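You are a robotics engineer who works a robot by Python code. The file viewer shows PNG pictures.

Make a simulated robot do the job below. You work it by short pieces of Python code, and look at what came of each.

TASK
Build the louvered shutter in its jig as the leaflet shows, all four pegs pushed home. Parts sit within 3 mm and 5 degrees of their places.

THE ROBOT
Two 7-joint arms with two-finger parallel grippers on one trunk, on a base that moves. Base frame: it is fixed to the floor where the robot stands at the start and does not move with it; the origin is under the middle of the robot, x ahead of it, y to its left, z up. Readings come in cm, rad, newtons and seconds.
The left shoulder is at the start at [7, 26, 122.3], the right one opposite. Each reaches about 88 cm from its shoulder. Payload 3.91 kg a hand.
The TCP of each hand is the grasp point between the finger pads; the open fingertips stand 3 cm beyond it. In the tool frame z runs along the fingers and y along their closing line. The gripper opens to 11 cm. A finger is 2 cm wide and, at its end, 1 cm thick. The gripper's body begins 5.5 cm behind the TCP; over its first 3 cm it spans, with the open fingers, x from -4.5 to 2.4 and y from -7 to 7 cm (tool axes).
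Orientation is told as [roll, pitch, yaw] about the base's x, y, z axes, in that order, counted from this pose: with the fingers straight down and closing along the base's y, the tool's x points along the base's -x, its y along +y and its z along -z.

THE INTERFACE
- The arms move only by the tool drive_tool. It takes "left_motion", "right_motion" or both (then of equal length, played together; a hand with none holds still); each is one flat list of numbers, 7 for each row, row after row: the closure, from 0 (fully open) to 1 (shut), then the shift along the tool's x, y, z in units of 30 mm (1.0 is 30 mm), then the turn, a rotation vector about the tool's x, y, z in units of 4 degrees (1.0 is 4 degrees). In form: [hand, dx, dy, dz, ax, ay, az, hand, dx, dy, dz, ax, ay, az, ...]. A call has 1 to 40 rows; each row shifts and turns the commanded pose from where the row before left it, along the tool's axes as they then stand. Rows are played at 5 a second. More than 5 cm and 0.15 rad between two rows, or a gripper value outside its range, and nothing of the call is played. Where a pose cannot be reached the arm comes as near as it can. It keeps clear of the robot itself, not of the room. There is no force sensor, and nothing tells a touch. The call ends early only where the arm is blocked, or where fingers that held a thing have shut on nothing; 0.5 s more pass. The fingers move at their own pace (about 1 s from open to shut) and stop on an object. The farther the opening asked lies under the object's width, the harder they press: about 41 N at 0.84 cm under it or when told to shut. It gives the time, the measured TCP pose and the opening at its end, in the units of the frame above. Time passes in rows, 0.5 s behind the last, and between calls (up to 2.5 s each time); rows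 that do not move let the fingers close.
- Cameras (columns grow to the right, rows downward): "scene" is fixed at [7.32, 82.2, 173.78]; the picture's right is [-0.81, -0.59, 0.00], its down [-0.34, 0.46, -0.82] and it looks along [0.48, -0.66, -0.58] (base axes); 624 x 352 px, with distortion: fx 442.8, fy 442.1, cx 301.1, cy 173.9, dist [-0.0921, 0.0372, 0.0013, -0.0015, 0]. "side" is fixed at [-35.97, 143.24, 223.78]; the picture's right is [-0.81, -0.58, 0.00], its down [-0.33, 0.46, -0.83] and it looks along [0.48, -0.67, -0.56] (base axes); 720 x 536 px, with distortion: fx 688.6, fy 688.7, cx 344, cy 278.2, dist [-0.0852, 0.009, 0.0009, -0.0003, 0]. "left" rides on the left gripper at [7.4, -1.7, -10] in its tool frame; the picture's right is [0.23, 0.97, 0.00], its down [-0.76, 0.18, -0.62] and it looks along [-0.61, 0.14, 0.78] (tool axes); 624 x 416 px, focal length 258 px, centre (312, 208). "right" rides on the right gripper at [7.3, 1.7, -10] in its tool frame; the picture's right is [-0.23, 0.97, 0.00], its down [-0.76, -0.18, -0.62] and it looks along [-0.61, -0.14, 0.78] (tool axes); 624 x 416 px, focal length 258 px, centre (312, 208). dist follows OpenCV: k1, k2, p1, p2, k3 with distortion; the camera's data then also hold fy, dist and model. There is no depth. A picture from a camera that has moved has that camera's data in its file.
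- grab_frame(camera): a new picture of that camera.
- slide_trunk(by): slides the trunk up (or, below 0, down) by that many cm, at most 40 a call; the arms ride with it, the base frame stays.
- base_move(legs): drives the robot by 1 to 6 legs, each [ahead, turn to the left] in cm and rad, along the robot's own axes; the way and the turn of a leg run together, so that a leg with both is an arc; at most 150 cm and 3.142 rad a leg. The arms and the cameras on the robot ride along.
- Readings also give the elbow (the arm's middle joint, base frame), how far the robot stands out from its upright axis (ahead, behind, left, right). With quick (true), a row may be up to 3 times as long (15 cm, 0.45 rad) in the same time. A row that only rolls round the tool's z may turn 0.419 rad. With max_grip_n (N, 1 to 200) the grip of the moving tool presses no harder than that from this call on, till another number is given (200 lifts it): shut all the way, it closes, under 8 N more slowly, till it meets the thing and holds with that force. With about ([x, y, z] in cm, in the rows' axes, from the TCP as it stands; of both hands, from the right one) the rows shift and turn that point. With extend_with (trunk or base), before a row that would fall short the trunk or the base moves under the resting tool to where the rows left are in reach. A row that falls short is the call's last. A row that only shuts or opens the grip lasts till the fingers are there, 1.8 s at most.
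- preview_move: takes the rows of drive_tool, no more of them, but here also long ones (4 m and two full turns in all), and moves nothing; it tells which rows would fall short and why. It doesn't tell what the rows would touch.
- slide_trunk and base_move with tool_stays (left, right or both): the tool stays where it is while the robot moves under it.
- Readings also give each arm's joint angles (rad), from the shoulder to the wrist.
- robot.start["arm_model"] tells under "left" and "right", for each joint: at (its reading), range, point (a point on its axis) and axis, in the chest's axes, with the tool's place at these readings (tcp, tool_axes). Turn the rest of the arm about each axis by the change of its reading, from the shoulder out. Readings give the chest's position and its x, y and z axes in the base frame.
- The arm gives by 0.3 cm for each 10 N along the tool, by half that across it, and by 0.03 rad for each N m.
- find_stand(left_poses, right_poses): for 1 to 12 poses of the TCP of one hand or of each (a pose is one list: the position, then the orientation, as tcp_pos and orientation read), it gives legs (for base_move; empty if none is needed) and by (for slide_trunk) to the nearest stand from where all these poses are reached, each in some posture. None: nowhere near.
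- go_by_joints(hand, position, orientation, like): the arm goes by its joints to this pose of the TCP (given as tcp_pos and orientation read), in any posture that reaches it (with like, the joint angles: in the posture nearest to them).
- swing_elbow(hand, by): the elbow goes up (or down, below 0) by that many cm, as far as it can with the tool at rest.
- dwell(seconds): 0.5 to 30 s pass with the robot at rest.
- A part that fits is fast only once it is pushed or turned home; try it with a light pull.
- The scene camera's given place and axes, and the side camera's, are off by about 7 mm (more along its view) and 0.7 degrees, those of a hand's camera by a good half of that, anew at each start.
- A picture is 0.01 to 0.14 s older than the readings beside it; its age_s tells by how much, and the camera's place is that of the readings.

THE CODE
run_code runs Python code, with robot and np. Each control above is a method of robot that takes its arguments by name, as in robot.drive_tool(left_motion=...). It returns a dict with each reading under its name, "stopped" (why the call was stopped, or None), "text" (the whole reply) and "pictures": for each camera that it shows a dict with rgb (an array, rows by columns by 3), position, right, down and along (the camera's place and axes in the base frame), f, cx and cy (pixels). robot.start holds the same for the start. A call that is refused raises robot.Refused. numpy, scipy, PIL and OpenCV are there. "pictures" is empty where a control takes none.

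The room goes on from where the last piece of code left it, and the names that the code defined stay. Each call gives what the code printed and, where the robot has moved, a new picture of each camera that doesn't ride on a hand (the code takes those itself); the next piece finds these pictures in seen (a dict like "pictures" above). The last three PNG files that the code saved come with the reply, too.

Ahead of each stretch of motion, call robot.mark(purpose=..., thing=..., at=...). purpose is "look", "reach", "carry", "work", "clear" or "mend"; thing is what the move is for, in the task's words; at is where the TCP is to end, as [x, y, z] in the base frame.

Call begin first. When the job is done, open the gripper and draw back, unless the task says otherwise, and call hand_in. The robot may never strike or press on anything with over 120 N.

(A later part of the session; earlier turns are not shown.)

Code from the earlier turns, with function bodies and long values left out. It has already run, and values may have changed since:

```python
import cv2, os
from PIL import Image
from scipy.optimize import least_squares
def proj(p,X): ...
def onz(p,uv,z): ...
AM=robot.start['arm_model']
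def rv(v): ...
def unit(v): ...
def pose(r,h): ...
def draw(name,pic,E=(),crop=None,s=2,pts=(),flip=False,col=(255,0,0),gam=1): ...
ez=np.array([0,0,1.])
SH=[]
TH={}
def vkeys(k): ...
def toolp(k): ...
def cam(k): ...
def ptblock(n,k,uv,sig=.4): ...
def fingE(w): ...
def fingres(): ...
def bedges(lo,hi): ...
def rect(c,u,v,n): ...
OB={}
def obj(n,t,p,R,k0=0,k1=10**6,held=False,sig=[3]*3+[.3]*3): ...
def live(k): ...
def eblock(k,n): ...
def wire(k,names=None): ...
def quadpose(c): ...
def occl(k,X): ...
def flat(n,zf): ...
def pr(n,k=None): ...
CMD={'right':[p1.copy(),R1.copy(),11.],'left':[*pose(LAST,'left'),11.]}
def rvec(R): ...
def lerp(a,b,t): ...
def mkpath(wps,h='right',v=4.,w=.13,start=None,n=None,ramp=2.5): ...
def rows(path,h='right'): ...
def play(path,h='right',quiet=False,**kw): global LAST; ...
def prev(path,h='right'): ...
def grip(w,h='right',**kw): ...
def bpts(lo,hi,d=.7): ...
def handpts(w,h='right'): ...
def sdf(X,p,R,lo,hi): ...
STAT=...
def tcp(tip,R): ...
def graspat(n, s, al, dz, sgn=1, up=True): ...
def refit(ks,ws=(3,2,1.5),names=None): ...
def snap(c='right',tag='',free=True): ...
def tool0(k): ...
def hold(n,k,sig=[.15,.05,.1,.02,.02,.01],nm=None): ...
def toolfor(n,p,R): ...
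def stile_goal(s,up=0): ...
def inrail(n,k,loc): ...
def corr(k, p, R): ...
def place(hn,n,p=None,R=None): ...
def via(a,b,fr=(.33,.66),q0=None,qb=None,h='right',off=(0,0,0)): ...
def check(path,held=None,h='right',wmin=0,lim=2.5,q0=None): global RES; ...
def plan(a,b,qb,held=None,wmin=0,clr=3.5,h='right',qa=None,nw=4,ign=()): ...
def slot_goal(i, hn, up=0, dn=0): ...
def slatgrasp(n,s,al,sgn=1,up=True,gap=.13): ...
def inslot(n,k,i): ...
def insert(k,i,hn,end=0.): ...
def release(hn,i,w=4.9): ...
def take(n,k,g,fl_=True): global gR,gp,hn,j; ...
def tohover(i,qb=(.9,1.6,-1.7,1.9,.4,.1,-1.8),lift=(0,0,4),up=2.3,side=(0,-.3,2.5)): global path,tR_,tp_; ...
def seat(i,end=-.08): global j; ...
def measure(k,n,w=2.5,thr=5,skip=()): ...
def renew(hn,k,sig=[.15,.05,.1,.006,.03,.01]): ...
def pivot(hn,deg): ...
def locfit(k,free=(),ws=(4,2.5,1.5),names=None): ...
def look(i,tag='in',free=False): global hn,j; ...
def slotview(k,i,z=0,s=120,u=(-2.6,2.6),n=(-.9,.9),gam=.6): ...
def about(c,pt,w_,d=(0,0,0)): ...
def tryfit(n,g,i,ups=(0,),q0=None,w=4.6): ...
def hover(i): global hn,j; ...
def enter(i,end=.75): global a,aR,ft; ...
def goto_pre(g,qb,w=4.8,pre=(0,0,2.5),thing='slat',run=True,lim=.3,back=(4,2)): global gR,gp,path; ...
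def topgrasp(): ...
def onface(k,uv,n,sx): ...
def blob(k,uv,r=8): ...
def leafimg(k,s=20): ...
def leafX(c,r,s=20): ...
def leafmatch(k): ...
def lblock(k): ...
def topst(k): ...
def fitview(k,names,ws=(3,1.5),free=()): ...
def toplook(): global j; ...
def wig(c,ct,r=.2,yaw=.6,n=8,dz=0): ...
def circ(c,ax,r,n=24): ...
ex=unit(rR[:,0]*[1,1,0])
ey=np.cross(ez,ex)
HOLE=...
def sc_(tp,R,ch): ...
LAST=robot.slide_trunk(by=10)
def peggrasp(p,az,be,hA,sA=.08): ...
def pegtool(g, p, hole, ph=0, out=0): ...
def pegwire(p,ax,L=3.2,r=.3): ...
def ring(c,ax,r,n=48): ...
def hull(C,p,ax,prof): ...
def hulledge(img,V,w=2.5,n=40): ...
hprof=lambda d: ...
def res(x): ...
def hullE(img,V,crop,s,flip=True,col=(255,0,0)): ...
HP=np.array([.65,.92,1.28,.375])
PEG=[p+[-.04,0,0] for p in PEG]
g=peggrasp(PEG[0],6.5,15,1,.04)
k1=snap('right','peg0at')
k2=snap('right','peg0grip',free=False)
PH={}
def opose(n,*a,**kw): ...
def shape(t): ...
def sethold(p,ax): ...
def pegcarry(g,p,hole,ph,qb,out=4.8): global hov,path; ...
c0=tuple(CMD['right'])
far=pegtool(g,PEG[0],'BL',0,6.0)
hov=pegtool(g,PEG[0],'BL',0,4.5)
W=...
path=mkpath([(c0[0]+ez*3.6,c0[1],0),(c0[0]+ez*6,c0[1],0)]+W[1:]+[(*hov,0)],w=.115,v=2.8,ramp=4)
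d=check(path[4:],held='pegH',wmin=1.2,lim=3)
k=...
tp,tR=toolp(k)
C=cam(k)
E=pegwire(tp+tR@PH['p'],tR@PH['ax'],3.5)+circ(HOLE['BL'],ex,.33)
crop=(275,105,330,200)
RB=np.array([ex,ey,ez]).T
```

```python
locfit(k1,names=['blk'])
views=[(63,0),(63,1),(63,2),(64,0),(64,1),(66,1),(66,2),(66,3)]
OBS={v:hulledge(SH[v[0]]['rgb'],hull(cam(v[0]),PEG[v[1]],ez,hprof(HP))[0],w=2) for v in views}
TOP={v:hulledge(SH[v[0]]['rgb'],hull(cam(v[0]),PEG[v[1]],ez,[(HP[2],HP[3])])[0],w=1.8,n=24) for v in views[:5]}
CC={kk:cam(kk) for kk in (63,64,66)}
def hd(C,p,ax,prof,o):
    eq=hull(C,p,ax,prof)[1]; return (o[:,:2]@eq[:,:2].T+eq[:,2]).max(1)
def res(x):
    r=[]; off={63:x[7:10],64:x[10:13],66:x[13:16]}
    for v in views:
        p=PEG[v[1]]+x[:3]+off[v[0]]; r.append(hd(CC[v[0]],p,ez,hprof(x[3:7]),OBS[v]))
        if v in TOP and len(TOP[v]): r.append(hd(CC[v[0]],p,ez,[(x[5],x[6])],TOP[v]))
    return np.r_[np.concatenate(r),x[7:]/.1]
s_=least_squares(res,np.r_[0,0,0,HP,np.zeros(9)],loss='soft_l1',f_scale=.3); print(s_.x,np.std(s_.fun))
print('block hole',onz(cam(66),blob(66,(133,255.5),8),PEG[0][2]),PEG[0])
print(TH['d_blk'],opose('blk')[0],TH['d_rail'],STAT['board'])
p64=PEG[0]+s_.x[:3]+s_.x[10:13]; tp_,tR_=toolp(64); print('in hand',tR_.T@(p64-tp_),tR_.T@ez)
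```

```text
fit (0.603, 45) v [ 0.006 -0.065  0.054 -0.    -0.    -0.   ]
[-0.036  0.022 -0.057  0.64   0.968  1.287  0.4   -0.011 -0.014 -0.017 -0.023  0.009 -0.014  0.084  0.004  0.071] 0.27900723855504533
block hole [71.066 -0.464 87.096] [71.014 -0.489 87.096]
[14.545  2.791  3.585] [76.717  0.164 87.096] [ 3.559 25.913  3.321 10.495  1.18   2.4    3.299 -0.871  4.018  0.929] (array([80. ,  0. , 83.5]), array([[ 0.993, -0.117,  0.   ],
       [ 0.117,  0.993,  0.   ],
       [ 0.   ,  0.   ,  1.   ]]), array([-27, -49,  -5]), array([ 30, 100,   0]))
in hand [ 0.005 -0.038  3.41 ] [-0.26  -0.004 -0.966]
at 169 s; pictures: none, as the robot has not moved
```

```python
HP=np.array([.645,.97,1.29,.4])
SP=np.array([.3,3.3,3.7,.15])
sprof=lambda d:[(0,d[0]),(-d[1],d[0]),(-d[2],d[3])]
def toolcam(k):
    C=dict(cam(k)); tp,tR=toolp(k); C['position']=tR.T@(C['position']-tp)
    for n in('right','down','along'): C[n]=tR.T@C[n]
    return C
def pegfit(k,p0,ax0,freeS=False,tilt=.05,show='a.png',vmin=0):
    C=toolcam(k); img=SH[k]['rgb']; x=np.r_[0,0,0,0,0,SP]; yv=np.array([0,1.,0]); nv=np.cross(yv,ax0)
    un=lambda x:(p0+x[:3],unit(ax0+x[3]*nv+x[4]*yv))
    for w in(2.5,1.5):
        p,ax=un(x); o1=hulledge(img,hull(C,p,ax,sprof(x[5:]))[0],w,90); o1=o1[(hd(C,p,ax,hprof(HP),o1)>2)&(o1[:,1]>vmin)]
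        o2=hulledge(img,hull(C,p,ax,[(HP[2],HP[3])])[0],w,30); o2=o2[o2[:,0]<308.5]
        def res(x):
            p,ax=un(x); return np.r_[hd(C,p,ax,sprof(x[5:]),o1) if len(o1) else [],hd(C,p,ax,[(HP[2],HP[3])],o2),x[:3]/[.15,.1,.15],x[3]/tilt,x[4]/.1,(x[5:]-SP)/(1 if freeS else 1e-3)]
        s_=least_squares(res,x,loss='soft_l1',f_scale=.3,x_scale=np.r_[.1,.1,.1,.01,.01,[.1 if freeS else 1e-3]*4]); x=s_.x
    p,ax=un(x); print('peg',p.round(3),ax.round(3),'tilt',np.degrees(x[3:5]).round(2),x[5:].round(3),'rms',np.std(s_.fun).round(2))
    if show:
        crop=np.array((270,95,335,200)); a=draw(None,C,(),tuple(crop),10,gam=.7); b=a.copy()
        for pf in(sprof(x[5:]),hprof(HP),[(HP[2],HP[3])]): a=hullE(a,hull(C,p,ax,pf)[0],crop,10,False)
        for o in np.vstack([o1,o2]): cv2.circle(a,tuple(((o[:2]-crop[:2]+.5)*10).astype(int).tolist()),2,(0,255,255),-1)
        Image.fromarray(np.hstack([a,b])).save(show)
    return p,ax,x
p0=np.array([.02,0,3.37]); ax0=PH['ax'].copy()
p_,ax_,x_=pegfit(k,p0,ax0,True,1e-3)
def holefit(k,name,pegp=None):
    C=cam(k); x=np.array([0,0,.31])
    for w in(2.5,1.5):
        o=hulledge(SH[k]['rgb'],hull(C,HOLE[name]+ey*x[0]+ez*x[1],ex,[(0,x[2])])[0],w,30)
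        if pegp is not None: o=o[hd(toolcam(k),*pegp,sprof(SP),o)>1.5]
        s_=least_squares(lambda x:np.r_[hd(C,HOLE[name]+ey*x[0]+ez*x[1],ex,[(0,x[2])],o),(x[2]-.31)*10],x,loss='soft_l1',f_scale=.3); x=s_.x
    print('hole',x.round(3),len(o),np.std(s_.fun).round(2)); return HOLE[name]+ey*x[0]+ez*x[1]
H=holefit(k,'BL',(p_,ax_))
```

```text
peg [-0.006 -0.009  3.371] [-0.259  0.005 -0.966] tilt [0.   0.28] [0.303 3.164 3.623 0.216] rms 0.23
hole [ 0.017 -0.028  0.307] 22 0.12
at 169 s; pictures: a.png
```

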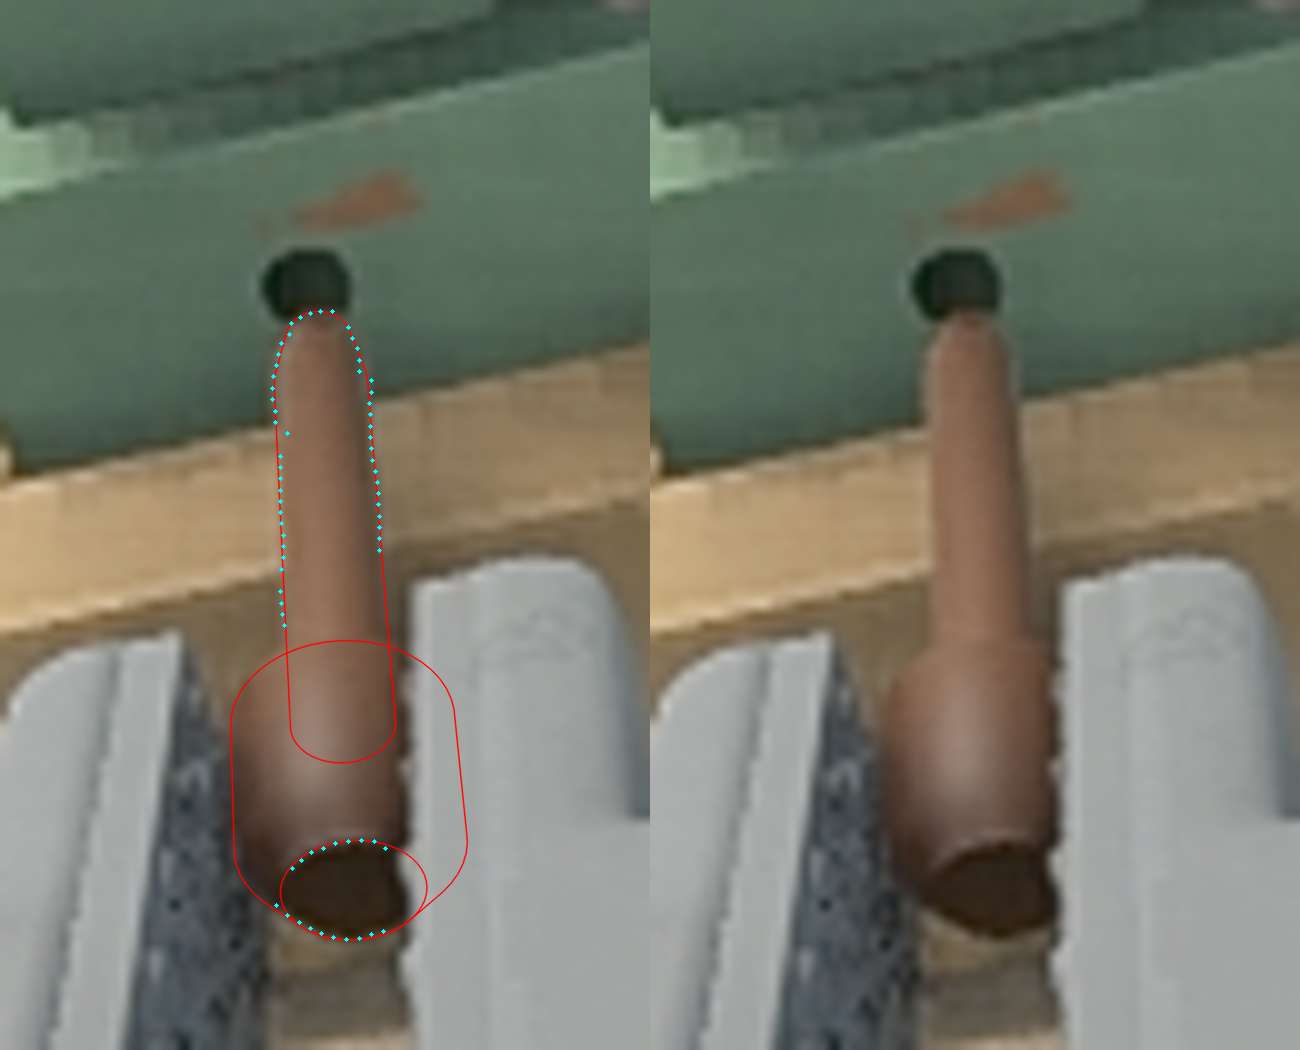

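```python
SP=np.array([.303,3.08,3.54,.21]); PL=3.55
p_,ax_,x_=pegfit(k,p0,ax0,False,.05,show=None); sethold(p_,ax_)
def pegcmd(k,H,out):
    tp,tR=toolp(k); a=tR@PH['ax']; T=rv(np.cross(a,-ex))@tR; return (*corr(k,H-ex*out-T@PH['p'],T),0)
def pegstate(k,H,p=None,ax=None):
    tp,tR=toolp(k); p=PH['p'] if p is None else p; ax=PH['ax'] if ax is None else ax
    hb=(tp+tR@p-H)@RB; a=-(tR@ax)@RB; print('head base',hb.round(3),'dir deg',np.degrees(a[1:]).round(2),'at face',(hb-a*hb[0]/a[0])[1:].round(3),'tool-cmd',((tp-CMD['right'][0])@RB).round(3),np.degrees(rvec(tR@CMD['right'][1].T)@RB).round(2))
kh=k; pegstate(kh,H)
robot.mark(purpose='work',thing='peg',at=pegcmd(kh,H,0)[0].tolist())
play([pegcmd(kh,H,o) for o in(4.25,3.95,3.7,3.45,3.2,2.95)])
k=snap('right','peg0in',free=False); fitview(k,['rail','jig','blk','stL_in']); p_,ax_,x_=pegfit(k,PH['p'],PH['ax'],vmin=proj(cam(k),[H])[0][1]+2); pegstate(k,H,p_,ax_)
```

```text
peg [ 0.007 -0.008  3.375] [-0.273  0.002 -0.962] tilt [0.83 0.11] [0.303 3.08  3.54  0.21 ] rms 0.23
head base [-4.358 -0.082  0.114] dir deg [-0.1   0.91] at face [-0.09   0.183] tool-cmd [ 0.076 -0.064  0.138] [ 0.17 -0.08 -0.21]
t 170.6 stopped None [73.18, -11.75, 89.61] [0.001, 1.297, -3.027] w 1.13 q [-0.047, 0.815, -1.21, 1.632, 1.232, -0.36, -2.347] elb [45.77, -32.22, 112.25] chest [21.04, 13.41, 140.28]
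   err [-0.1  -0.09  0.14] [ 0.01 -0.22 -0.07]
fit (0.504, 437) 12 v [-0.002 -0.006 -0.039 -0.002 -0.001 -0.   ]
peg [0.011 0.002 3.378] [-0.278 -0.002 -0.96 ] tilt [ 0.34 -0.2 ] [0.303 3.08  3.54  0.21 ] rms 0.22
head base [-3.076 -0.05   0.02 ] dir deg [-0.11  0.59] at face [-0.056  0.052] tool-cmd [-0.058 -0.105  0.14 ] [-0.11 -0.34 -0.12]
at 171 s; pictures: scene, side, a.png
```

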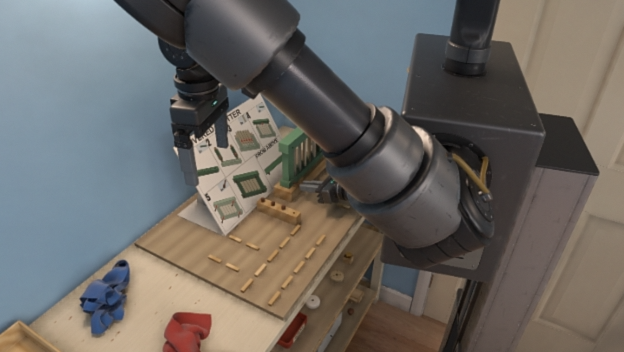

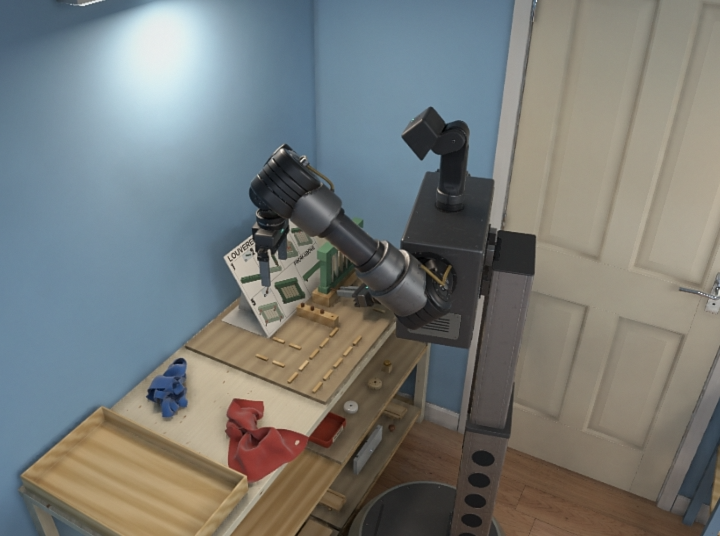

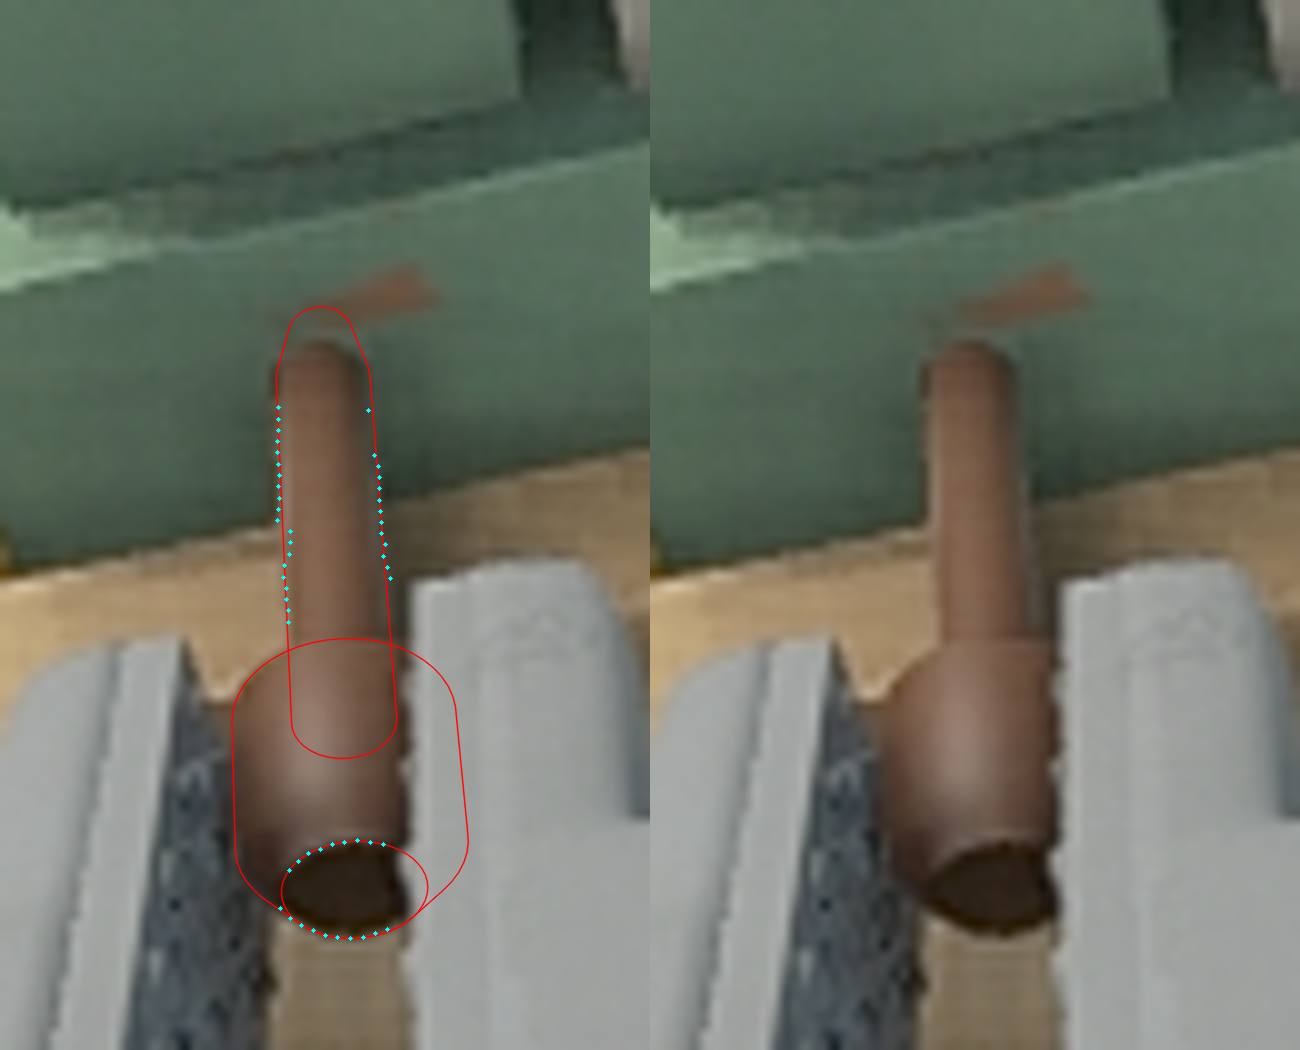

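```python
def peglook(tag,names,H):
    global k,p_,ax_
    k=snap('right',tag,free=False); fitview(k,names); p_,ax_,x_=pegfit(k,PH['p'],PH['ax'],vmin=proj(cam(k),[H])[0][1]+2); pegstate(k,H,p_,ax_)
Hc=H+ey*.03
play([pegcmd(kh,Hc,o) for o in(2.7,2.45,2.2,1.95)])
peglook('peg0in2',['rail','jig','blk','stL_in'],H)
```

```text
t 171.6 stopped None [74.29, -11.71, 89.63] [0.001, 1.291, -3.025] w 1.13 q [-0.028, 0.822, -1.203, 1.628, 1.204, -0.375, -2.335] elb [46.53, -32.24, 112.39] chest [21.06, 13.4, 140.28]
   err [ 0.02 -0.19  0.16] [-0.03  0.12  0.04]
fit (0.616, 430) 12 v [-0.051  0.033 -0.03   0.    -0.003  0.001]
peg [ 0.024 -0.007  3.36 ] [-0.278  0.002 -0.96 ] tilt [ 0.33 -0.  ] [0.303 3.08  3.54  0.21 ] rms 0.17
head base [-2.084 -0.036  0.07 ] dir deg [0.24 0.3 ] at face [-0.027  0.081] tool-cmd [-0.048 -0.139  0.19 ] [-0.05 -0.05  0.04]
at 172 s; pictures: scene, side, a.png
```

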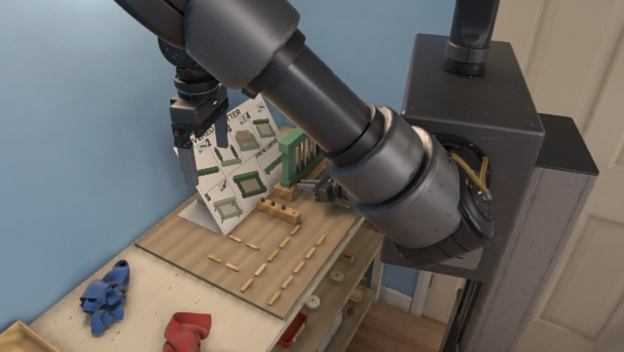

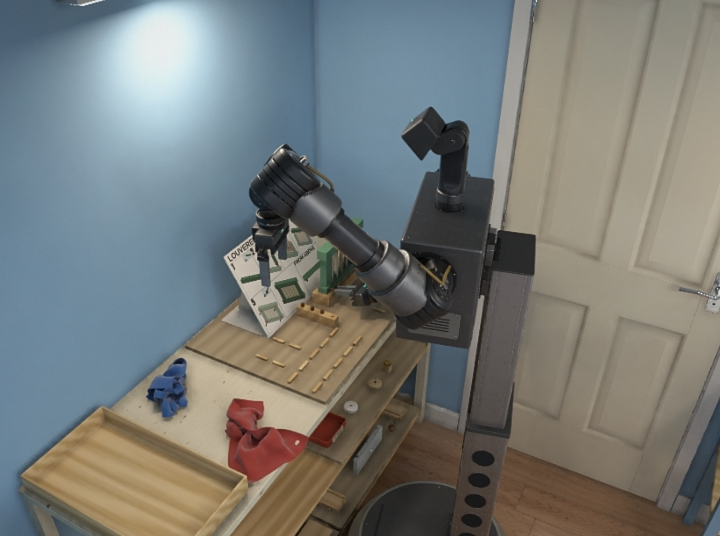

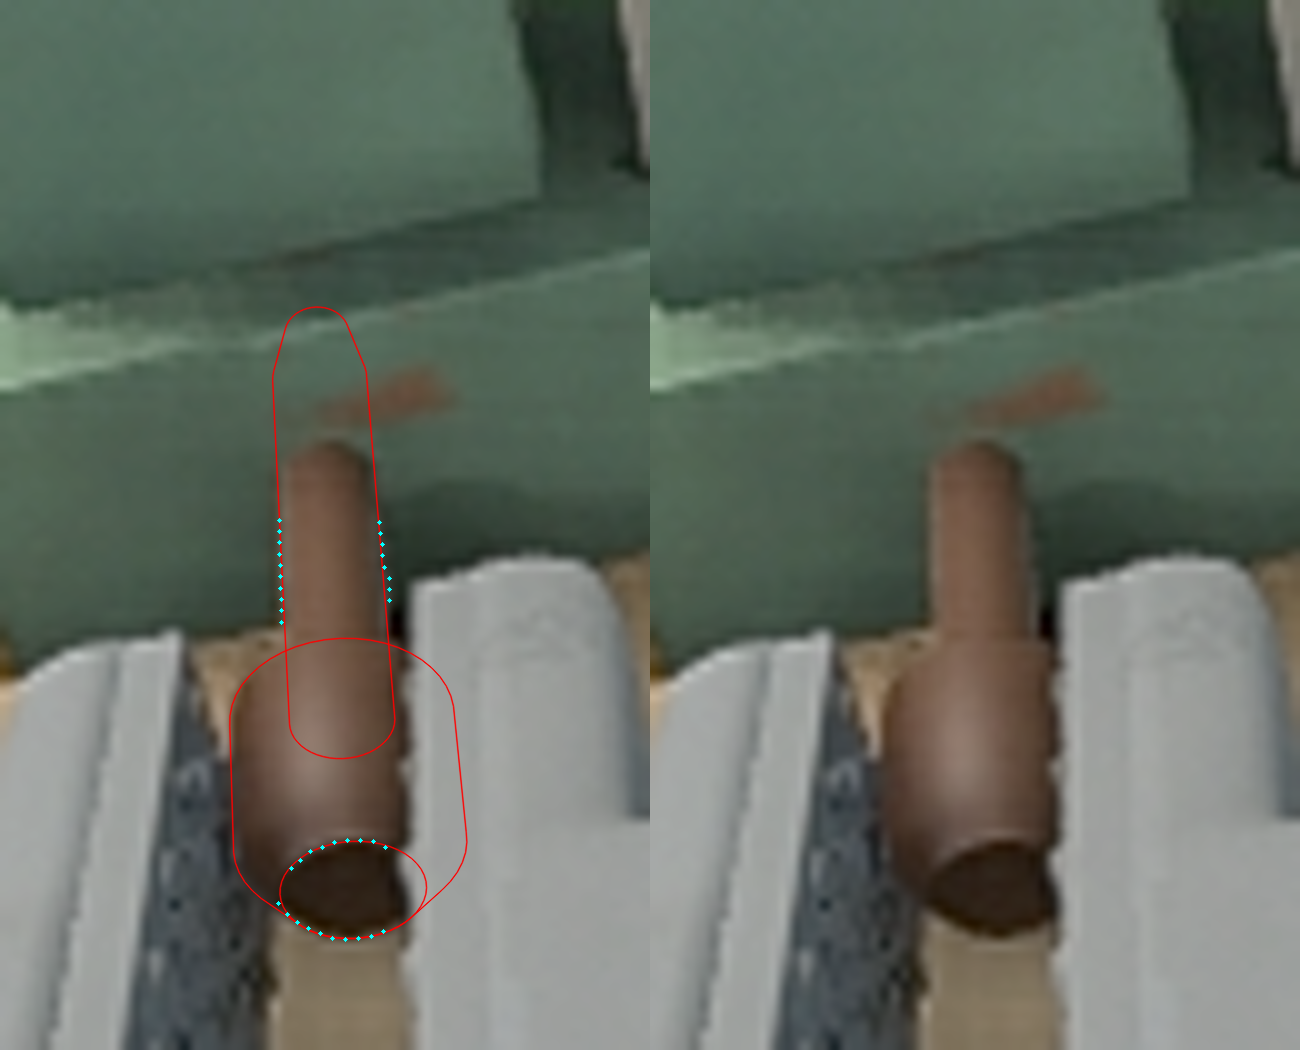

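```python
Hc=H+ey*.05-ez*.03
lag=lambda:float((CMD['right'][0]-pose(LAST,'right')[0])@ex)
play([pegcmd(kh,Hc,o) for o in(1.65,1.35,1.05,.75)])
if lag()<.35: play([pegcmd(kh,Hc,o) for o in(.45,.15,-.15,-.4)])
peglook('peg0in3',['rail','jig','blk','stL_in'],H)
```

```text
t 172.8 stopped None [75.27, -11.5, 89.66] [0.001, 1.291, -3.027] w 1.13 q [-0.007, 0.82, -1.194, 1.611, 1.173, -0.386, -2.318] elb [46.84, -31.99, 112.44] chest [21.07, 13.4, 140.28]
   err [-0.19 -0.14  0.22] [-0.03  0.12 -0.07]
t 173.8 stopped None [76.35, -11.41, 89.66] [0.002, 1.292, -3.029] w 1.13 q [0.01, 0.815, -1.187, 1.59, 1.148, -0.391, -2.302] elb [47.45, -31.52, 112.24] chest [20.82, 13.31, 140.36]
   err [-0.25 -0.18  0.22] [-0.04  0.06 -0.24]
fit (0.641, 399) 11 v [-0.02   0.01  -0.045 -0.002 -0.001  0.   ]
peg [ 0.007 -0.04   3.357] [-0.268  0.014 -0.963] tilt [-0.28  0.7 ] [0.303 3.08  3.54  0.21 ] rms 0.32
head base [0.024 0.014 0.047] dir deg [ 0.71 -0.32] at face [0.014 0.047] tool-cmd [-0.283 -0.127  0.212] [-0.16 -0.04 -0.2 ]
at 174 s; pictures: scene, side, a.png
```

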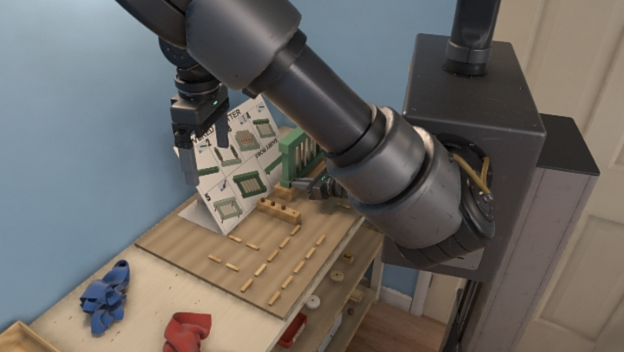

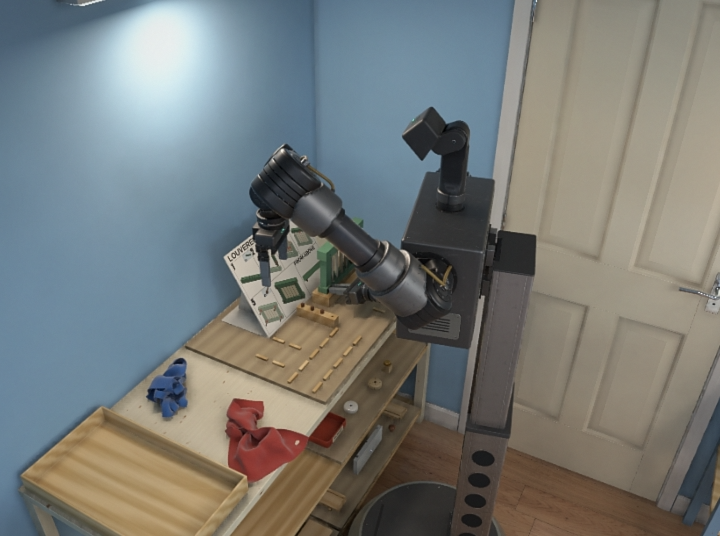

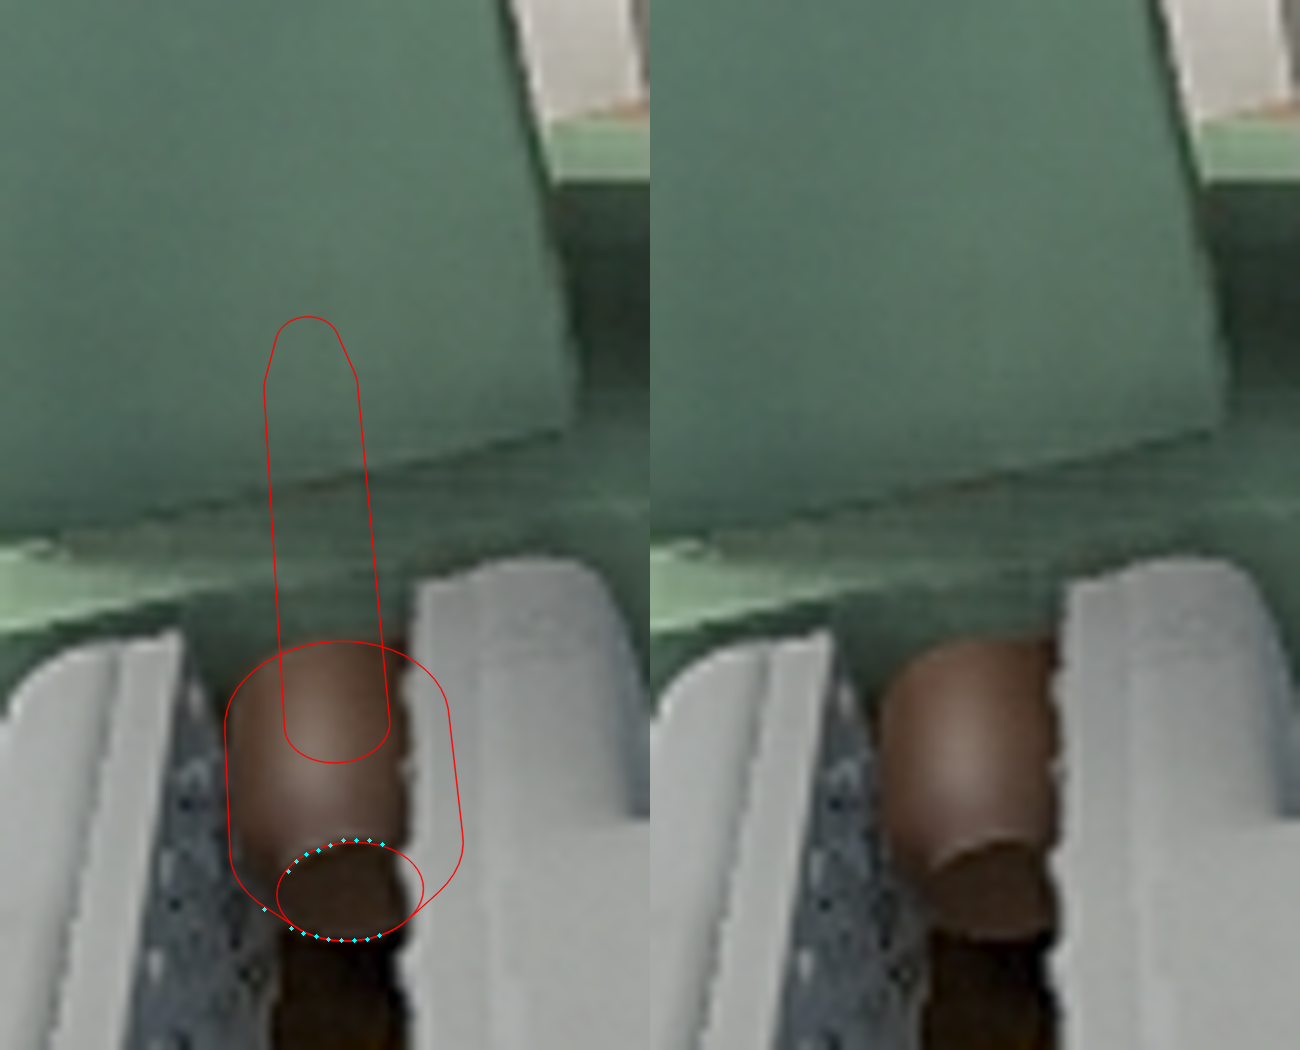

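```python
kA=k
play([pegcmd(kh,Hc,o) for o in(-.6,-.8)]); peglook('peg0press',['rail','jig','blk','stL_in'],H); kB=k
play([pegcmd(kh,Hc,o) for o in(-.3,.05,.18)]); peglook('peg0pull',['rail','jig','blk','stL_in'],H); kC=k
Image.fromarray(np.hstack([draw(None,cam(kk),(),(270,125,335,200),7,gam=.7) for kk in (kA,kB,kC)])).save('a.png')
```

```text
t 174.4 stopped None [76.36, -11.4, 89.68] [0.004, 1.291, -3.027] w 1.13 q [0.012, 0.817, -1.185, 1.588, 1.145, -0.393, -2.3] elb [47.46, -31.61, 112.22] chest [20.55, 13.4, 140.31]
   err [-0.64 -0.21  0.24] [-0.07  0.11 -0.24]
fit (0.65, 394) 11 v [-0.027  0.003 -0.051 -0.001 -0.001  0.   ]
peg [ 0.006 -0.033  3.356] [-0.267  0.013 -0.964] tilt [-0.36  0.63] [0.303 3.08  3.54  0.21 ] rms 0.32
head base [0.03  0.011 0.058] dir deg [ 0.67 -0.44] at face [0.01  0.058] tool-cmd [-0.675 -0.126  0.226] [-0.12 -0.   -0.17]
t 175.6 stopped None [76.03, -11.44, 89.6] [0.002, 1.292, -3.027] w 1.13 q [0.002, 0.817, -1.185, 1.595, 1.159, -0.384, -2.307] elb [47.08, -31.45, 112.26] chest [20.93, 13.47, 140.27]
   err [ 0.01 -0.14  0.16] [-0.04  0.06 -0.13]
fit (0.605, 391) 11 v [-0.087  0.019 -0.022 -0.001 -0.001  0.001]
peg [ 0.006 -0.049  3.359] [-0.271  0.006 -0.963] tilt [-0.09  0.24] [0.303 3.08  3.54  0.21 ] rms 0.33
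head base [-0.242  0.038  0.007] dir deg [ 0.43 -0.1 ] at face [0.04  0.007] tool-cmd [ 0.03  -0.123  0.172] [-0.09 -0.07 -0.02]
at 176 s; pictures: scene, side, a.png
```

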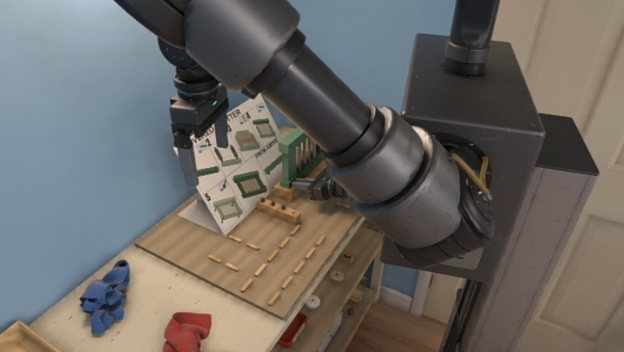

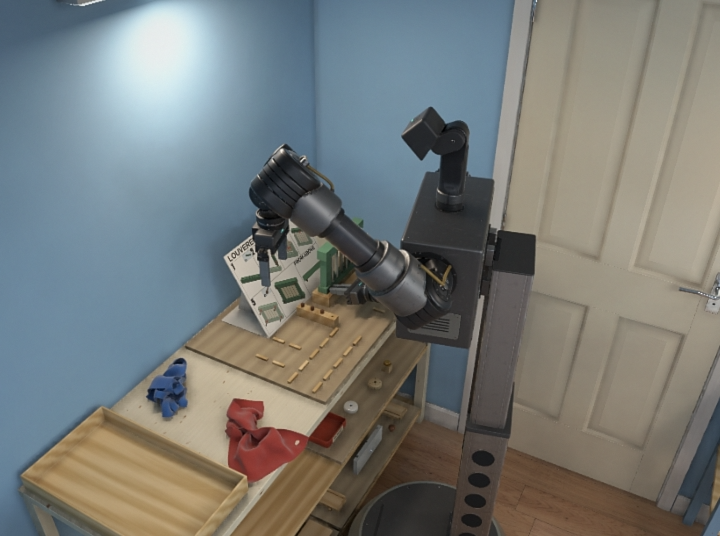

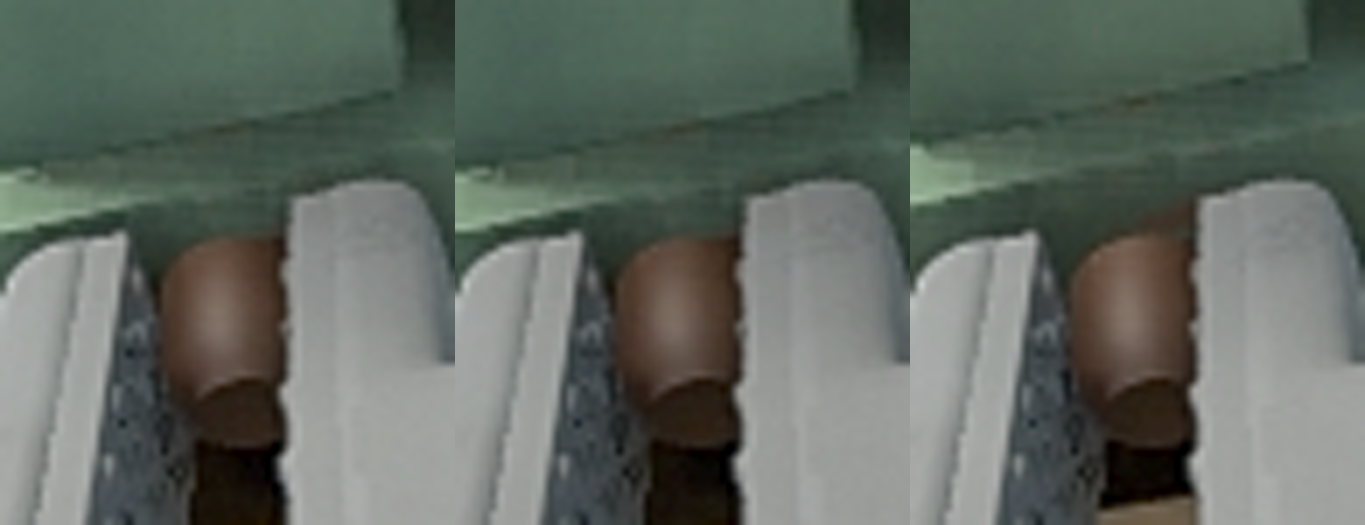

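```python
play([pegcmd(kh,Hc,o) for o in(-.2,-.6,-.95,-1.2,-1.25)]); peglook('peg0press',['rail','jig','blk','stL_in'],H); kB=k
play([pegcmd(kh,Hc,o) for o in(-.6,-.1,.1)]); peglook('peg0pull',['rail','jig','blk','stL_in'],H); kC=k
Image.fromarray(np.hstack([draw(None,cam(kk),(),(270,125,335,200),7,gam=.7) for kk in (kA,kB,kC)])).save('a.png')
draw('b.png',cam(kB),wire(kB),s=2,gam=.8)
```

```text
t 176.7 stopped None [76.32, -11.51, 89.6] [0.006, 1.29, -3.026] w 1.13 q [0.014, 0.817, -1.18, 1.588, 1.136, -0.394, -2.299] elb [47.26, -31.75, 112.38] chest [20.56, 13.56, 140.42]
   err [-1.12 -0.37  0.16] [-0.11  0.17 -0.29]
fit (0.592, 386) 11 v [-0.043  0.067  0.012  0.001 -0.003  0.001]
peg [ 0.009 -0.049  3.359] [-0.272  0.015 -0.962] tilt [-0.03  0.74] [0.303 3.08  3.54  0.21 ] rms 0.37
head base [ 0.004 -0.008  0.057] dir deg [ 0.77 -0.14] at face [-0.008  0.057] tool-cmd [-1.154 -0.16   0.225] [-0.09  0.03 -0.18]
t 178.1 stopped None [76.12, -11.46, 89.51] [0.002, 1.294, -3.027] w 1.13 q [0.002, 0.815, -1.18, 1.593, 1.152, -0.384, -2.307] elb [47.19, -31.74, 112.23] chest [20.94, 13.37, 140.43]
   err [ 0.02 -0.17  0.07] [-0.02 -0.05 -0.13]
fit (0.514, 386) 11 v [-0.043  0.035  0.032 -0.001 -0.001  0.   ]
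peg [ 0.004 -0.027  3.364] [-0.271  0.001 -0.963] tilt [-0.11 -0.03] [0.303 3.08  3.54  0.21 ] rms 0.3
head base [-0.155 -0.026  0.016] dir deg [ 0.06 -0.03] at face [-0.026  0.016] tool-cmd [ 0.031 -0.16   0.18 ] [-0.09 -0.16 -0.12]
at 178 s; pictures: scene, side, a.png, b.png
```

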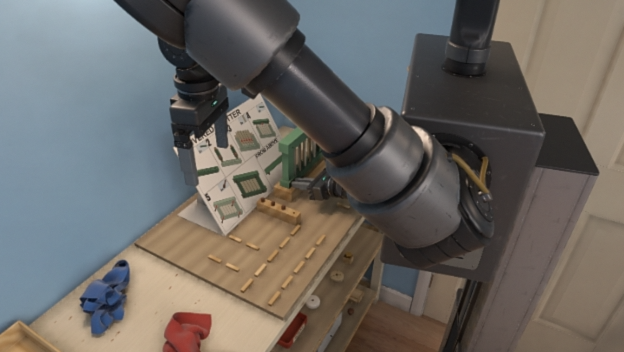

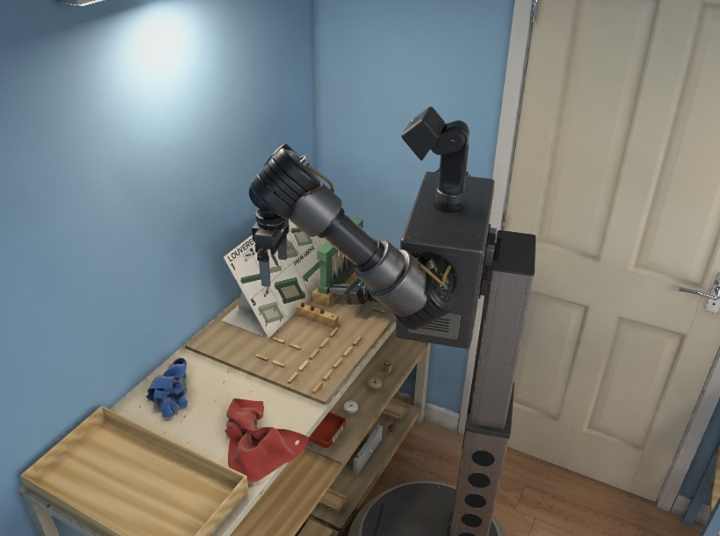

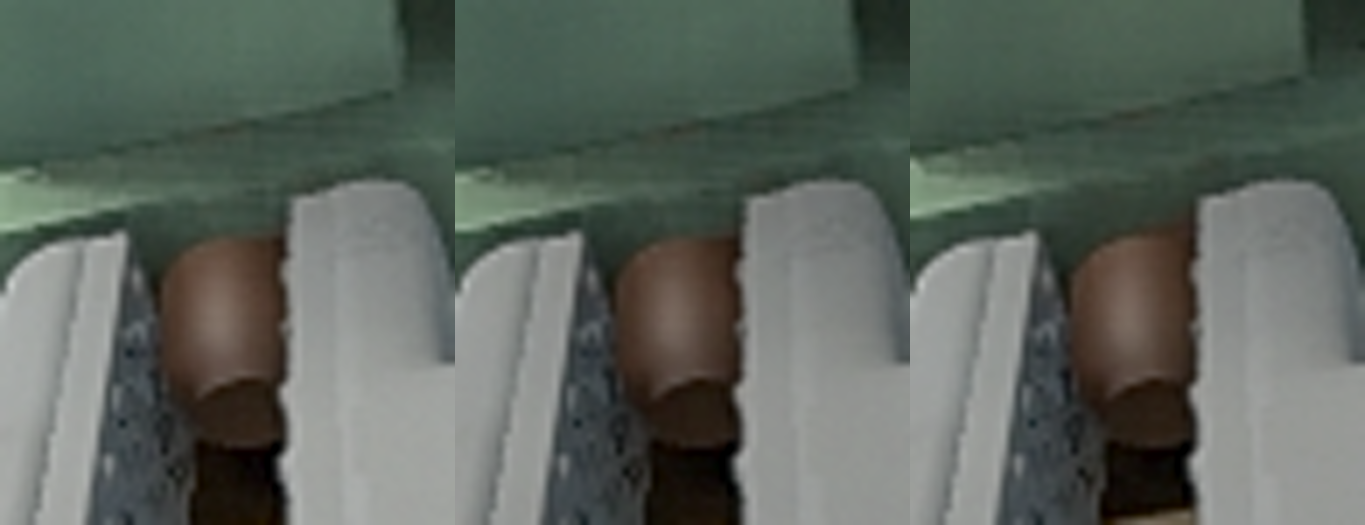

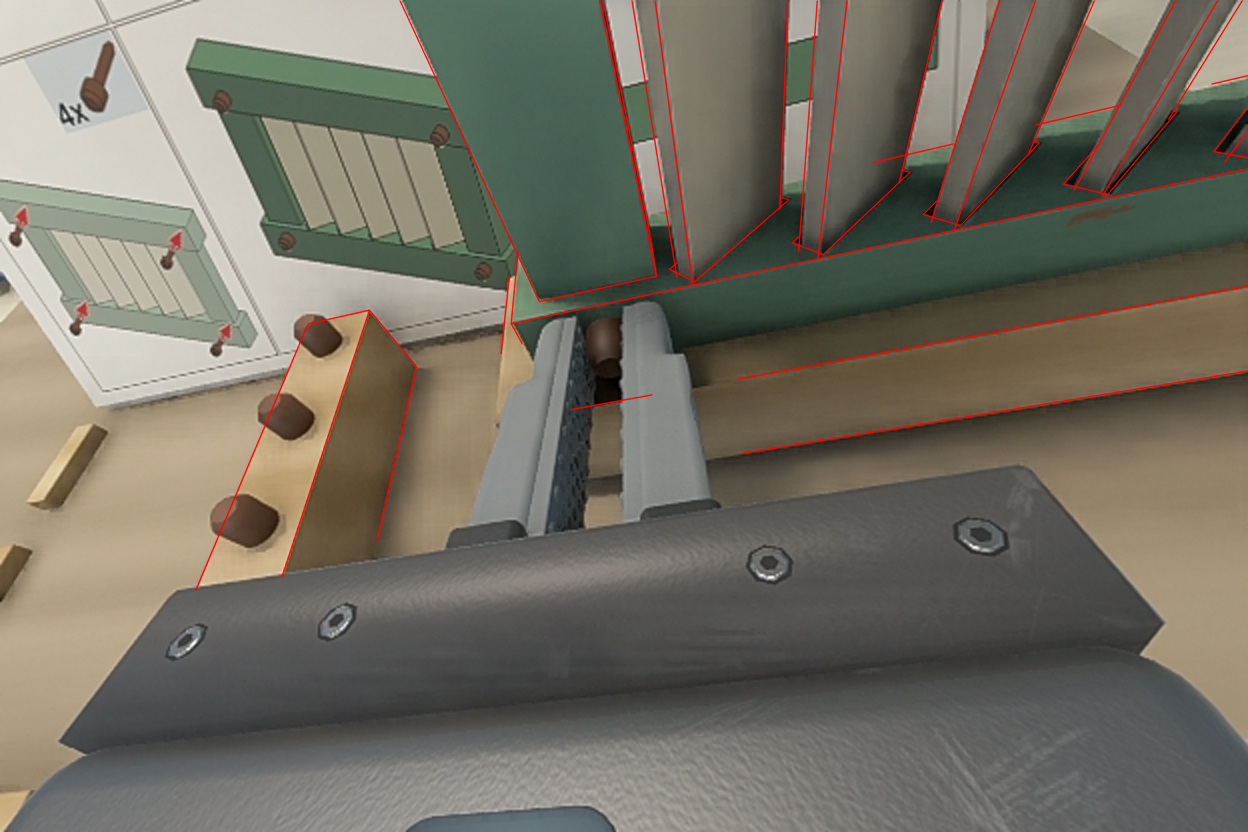

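```python
play([pegcmd(kh,Hc,o) for o in(-.25,-.55,-.55,-.15)])
robot.mark(purpose='clear',thing='peg',at=(CMD['right'][0]-ex*4+ez).tolist()); grip(2.6)
k=snap('right','peg0rel'); fitview(k,['rail','jig','blk']); 
def headfit(k,H,show='a.png',R=26):
    C=cam(k); x=np.zeros(1)
    for w in(2.5,1.5):
        p=H-ex*x[0]; o1=hulledge(SH[k]['rgb'],hull(C,p,-ex,hprof(HP))[0],w,50); o2=hulledge(SH[k]['rgb'],hull(C,p,-ex,[(HP[2],HP[3])])[0],w,24)
        s_=least_squares(lambda x:np.r_[hd(C,H-ex*x[0],-ex,hprof(HP),o1),hd(C,H-ex*x[0],-ex,[(HP[2],HP[3])],o2) if len(o2) else []],x,loss='soft_l1',f_scale=.3,diff_step=None); x=s_.x
    print('head out by',x.round(3),'rms',np.std(s_.fun).round(2)); u=proj(C,[H-ex*.6])[0].astype(int); crop=np.array([max(0,u[0]-R),max(0,u[1]-R),min(624,u[0]+R),min(416,u[1]+R)])
    a=draw(None,C,(),tuple(crop),10,gam=.7); b=a.copy()
    for pf in(hprof(HP),[(HP[2],HP[3])]): a=hullE(a,hull(C,H,-ex,pf)[0],crop,10,False)
    if show: Image.fromarray(np.hstack([a,b])).save(show)
    return x[0]
HM={'BL':H}; headfit(k,H); pegstate(k,H)
def pegreach(i,az,be,hA,sA,qb,run=False,clr=3.5):
    global g,path
    g=peggrasp(PEG[i],az,be,hA,sA); c0=tuple(CMD['right'])
    W=plan((c0[0]-ex*5+ez*1.5,c0[1],2.6),(g[0]+ez*7,g[1],2.6),qb,nw=4,clr=clr)
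    for w_ in W: print(w_[0].round(1),w_[1][:,2].round(2))
    path=mkpath([(c0[0]-ex*2+ez*.3,c0[1],2.6)]+W+[(g[0]+ez*2.2,g[1],2.6)],w=.135,v=3.2,ramp=3); d=check(path[2:],lim=3); return prev(path+[(*g,2.6)])
def pegstat(n): STAT['h'+n]=(HOLE[n],RB,np.array([-1.3,-.65,-.65]),np.array([0,.65,.65]))
pegstat('BL'); pegreach(1,6.5,15,1,.15,[1.24,.63,-1.9,1.37,-1.15,.06,-.57])
```

```text
t 179.4 stopped None [76.32, -11.53, 89.64] [0.004, 1.295, -3.027] w 1.13 q [0.003, 0.815, -1.178, 1.588, 1.147, -0.382, -2.304] elb [47.19, -31.74, 112.23] chest [20.91, 13.41, 140.43]
   err [-0.03 -0.27  0.2 ] [-0.05 -0.11 -0.24]
t 180.0 stopped None [76.35, -11.56, 89.62] [0.004, 1.293, -3.026] w 2.65 q [0.003, 0.815, -1.178, 1.588, 1.147, -0.384, -2.304] elb [47.19, -31.74, 112.23] chest [20.94, 13.39, 140.43]
   err [-0.   -0.3   0.18] [-0.06  0.   -0.18]
fit (0.498, 324) 11 v [ 0.016 -0.02  -0.003 -0.001 -0.002 -0.001]
head out by [0.02] rms 0.5
head base [ 0.072 -0.03  -0.054] dir deg [0.07 0.03] at face [-0.031 -0.055] tool-cmd [-0.003 -0.144  0.112] [-0.09 -0.11 -0.14]
[ 71.4 -11.8  90.9] [ 0.96  0.11 -0.27]
[70.8 -6.6 92.6] [ 0.77  0.42 -0.48]
[69.9 -1.2 94.4] [ 0.49  0.6  -0.63]
[71.   2.8 95.7] [ 0.21  0.6  -0.77]
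[73.2  3.1 95.7] [-0.04  0.37 -0.93]
[75.6  0.  97.4] [-0.26 -0.03 -0.97]
18 rows; ik err 0.000 margin 0.03 [ 1.13  0.67 -1.57  1.38 -1.38 -0.07 -0.63] cam-top_in 2.97@7 fing-peg1 1.23@17 fing-peg2 2.53@17 fing-blk 2.35@17
preview: every row is in reach
at 180 s; pictures: scene, side, a.png
```

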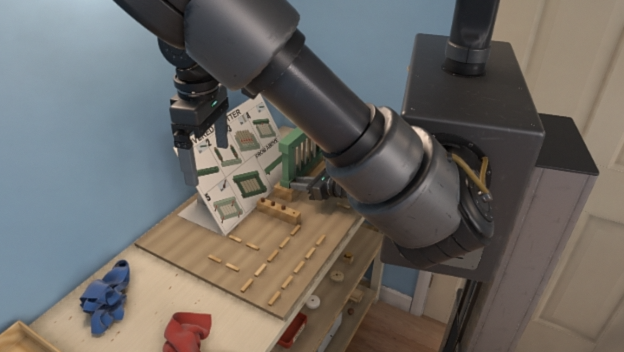

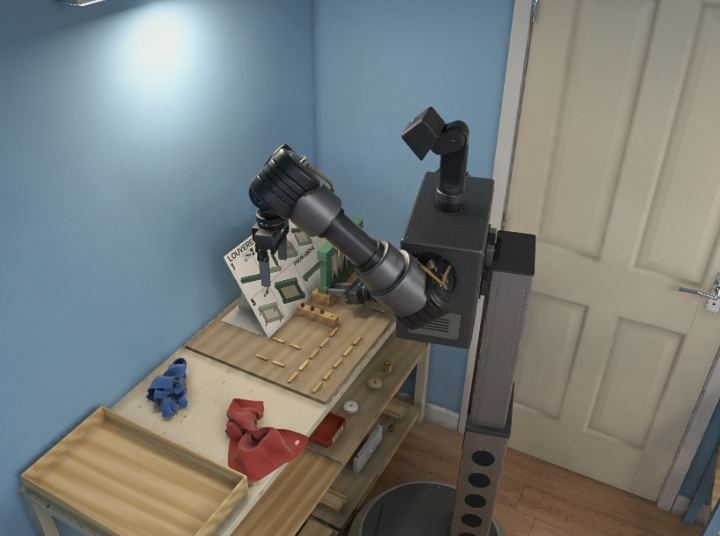

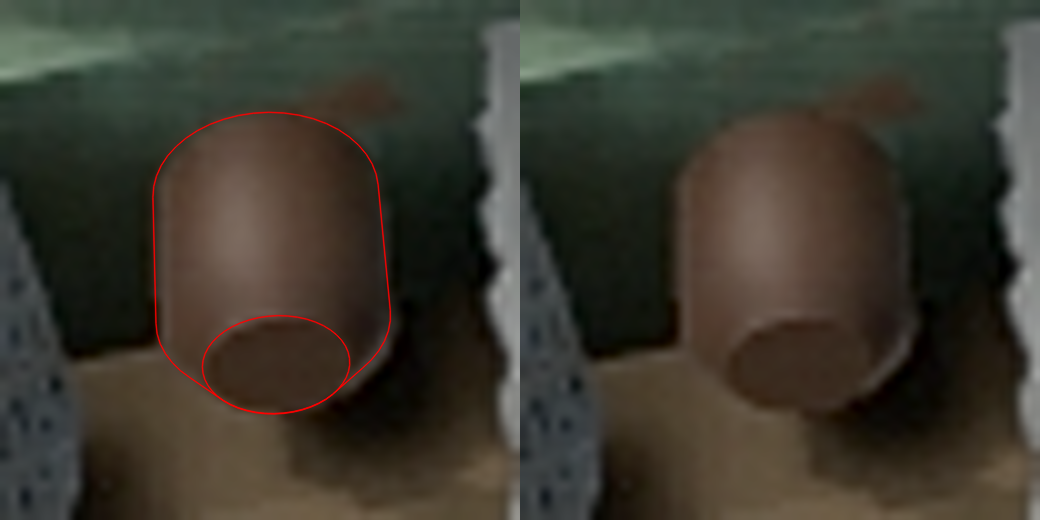

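```python
robot.mark(purpose='reach',thing='peg',at=g[0].tolist()); play(path)
def pegpre(i,idx):
    global k
    k=snap('right','peg%dpre'%i); locfit(k,names=['blk']); C=cam(k); x=np.zeros(2)
    for w in(3,1.5):
        ob={j:hulledge(SH[k]['rgb'],hull(C,PEG[j]+[*x,0],ez,hprof(HP))[0],w) for j in idx}
        s_=least_squares(lambda x:np.concatenate([hd(C,PEG[j]+[*x,0],ez,hprof(HP),ob[j]) for j in idx]),x,loss='soft_l1',f_scale=.3); x=s_.x
    print('peg off',x.round(3),np.std(s_.fun).round(2),'tool-cmd',toolp(k)[0]-CMD['right'][0],np.degrees(rvec(toolp(k)[1]@CMD['right'][1].T)))
    a=draw(None,C,wire(k),s=2,flip=True)
    for j in idx: a=hullE(a,hull(C,PEG[j]+[*x,0],ez,hprof(HP))[0],np.zeros(4),2)
    Image.fromarray(a).save('a.png'); return PEG[i]+[*x,0]
pp=pegpre(1,[1,2])
```

```text
t 184.5 stopped None [75.63, -0.18, 92.63] [0.001, -0.259, -3.029] w 2.65 q [1.21, 0.674, -1.738, 1.412, -1.281, -0.002, -0.583] elb [71.42, -17.52, 128.82] chest [20.94, 13.4, 140.41]
   err [ 0.04 -0.22  0.03] [-0.04 -0.17 -0.03]
fit (0.334, 64) v [ 0.044 -0.055 -0.018 -0.    -0.001 -0.   ]
peg off [0.037 0.011] 0.28 tool-cmd [ 0.114 -0.15  -0.003] [-0.026 -0.129 -0.031]
at 184 s; pictures: scene, side, a.png
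```

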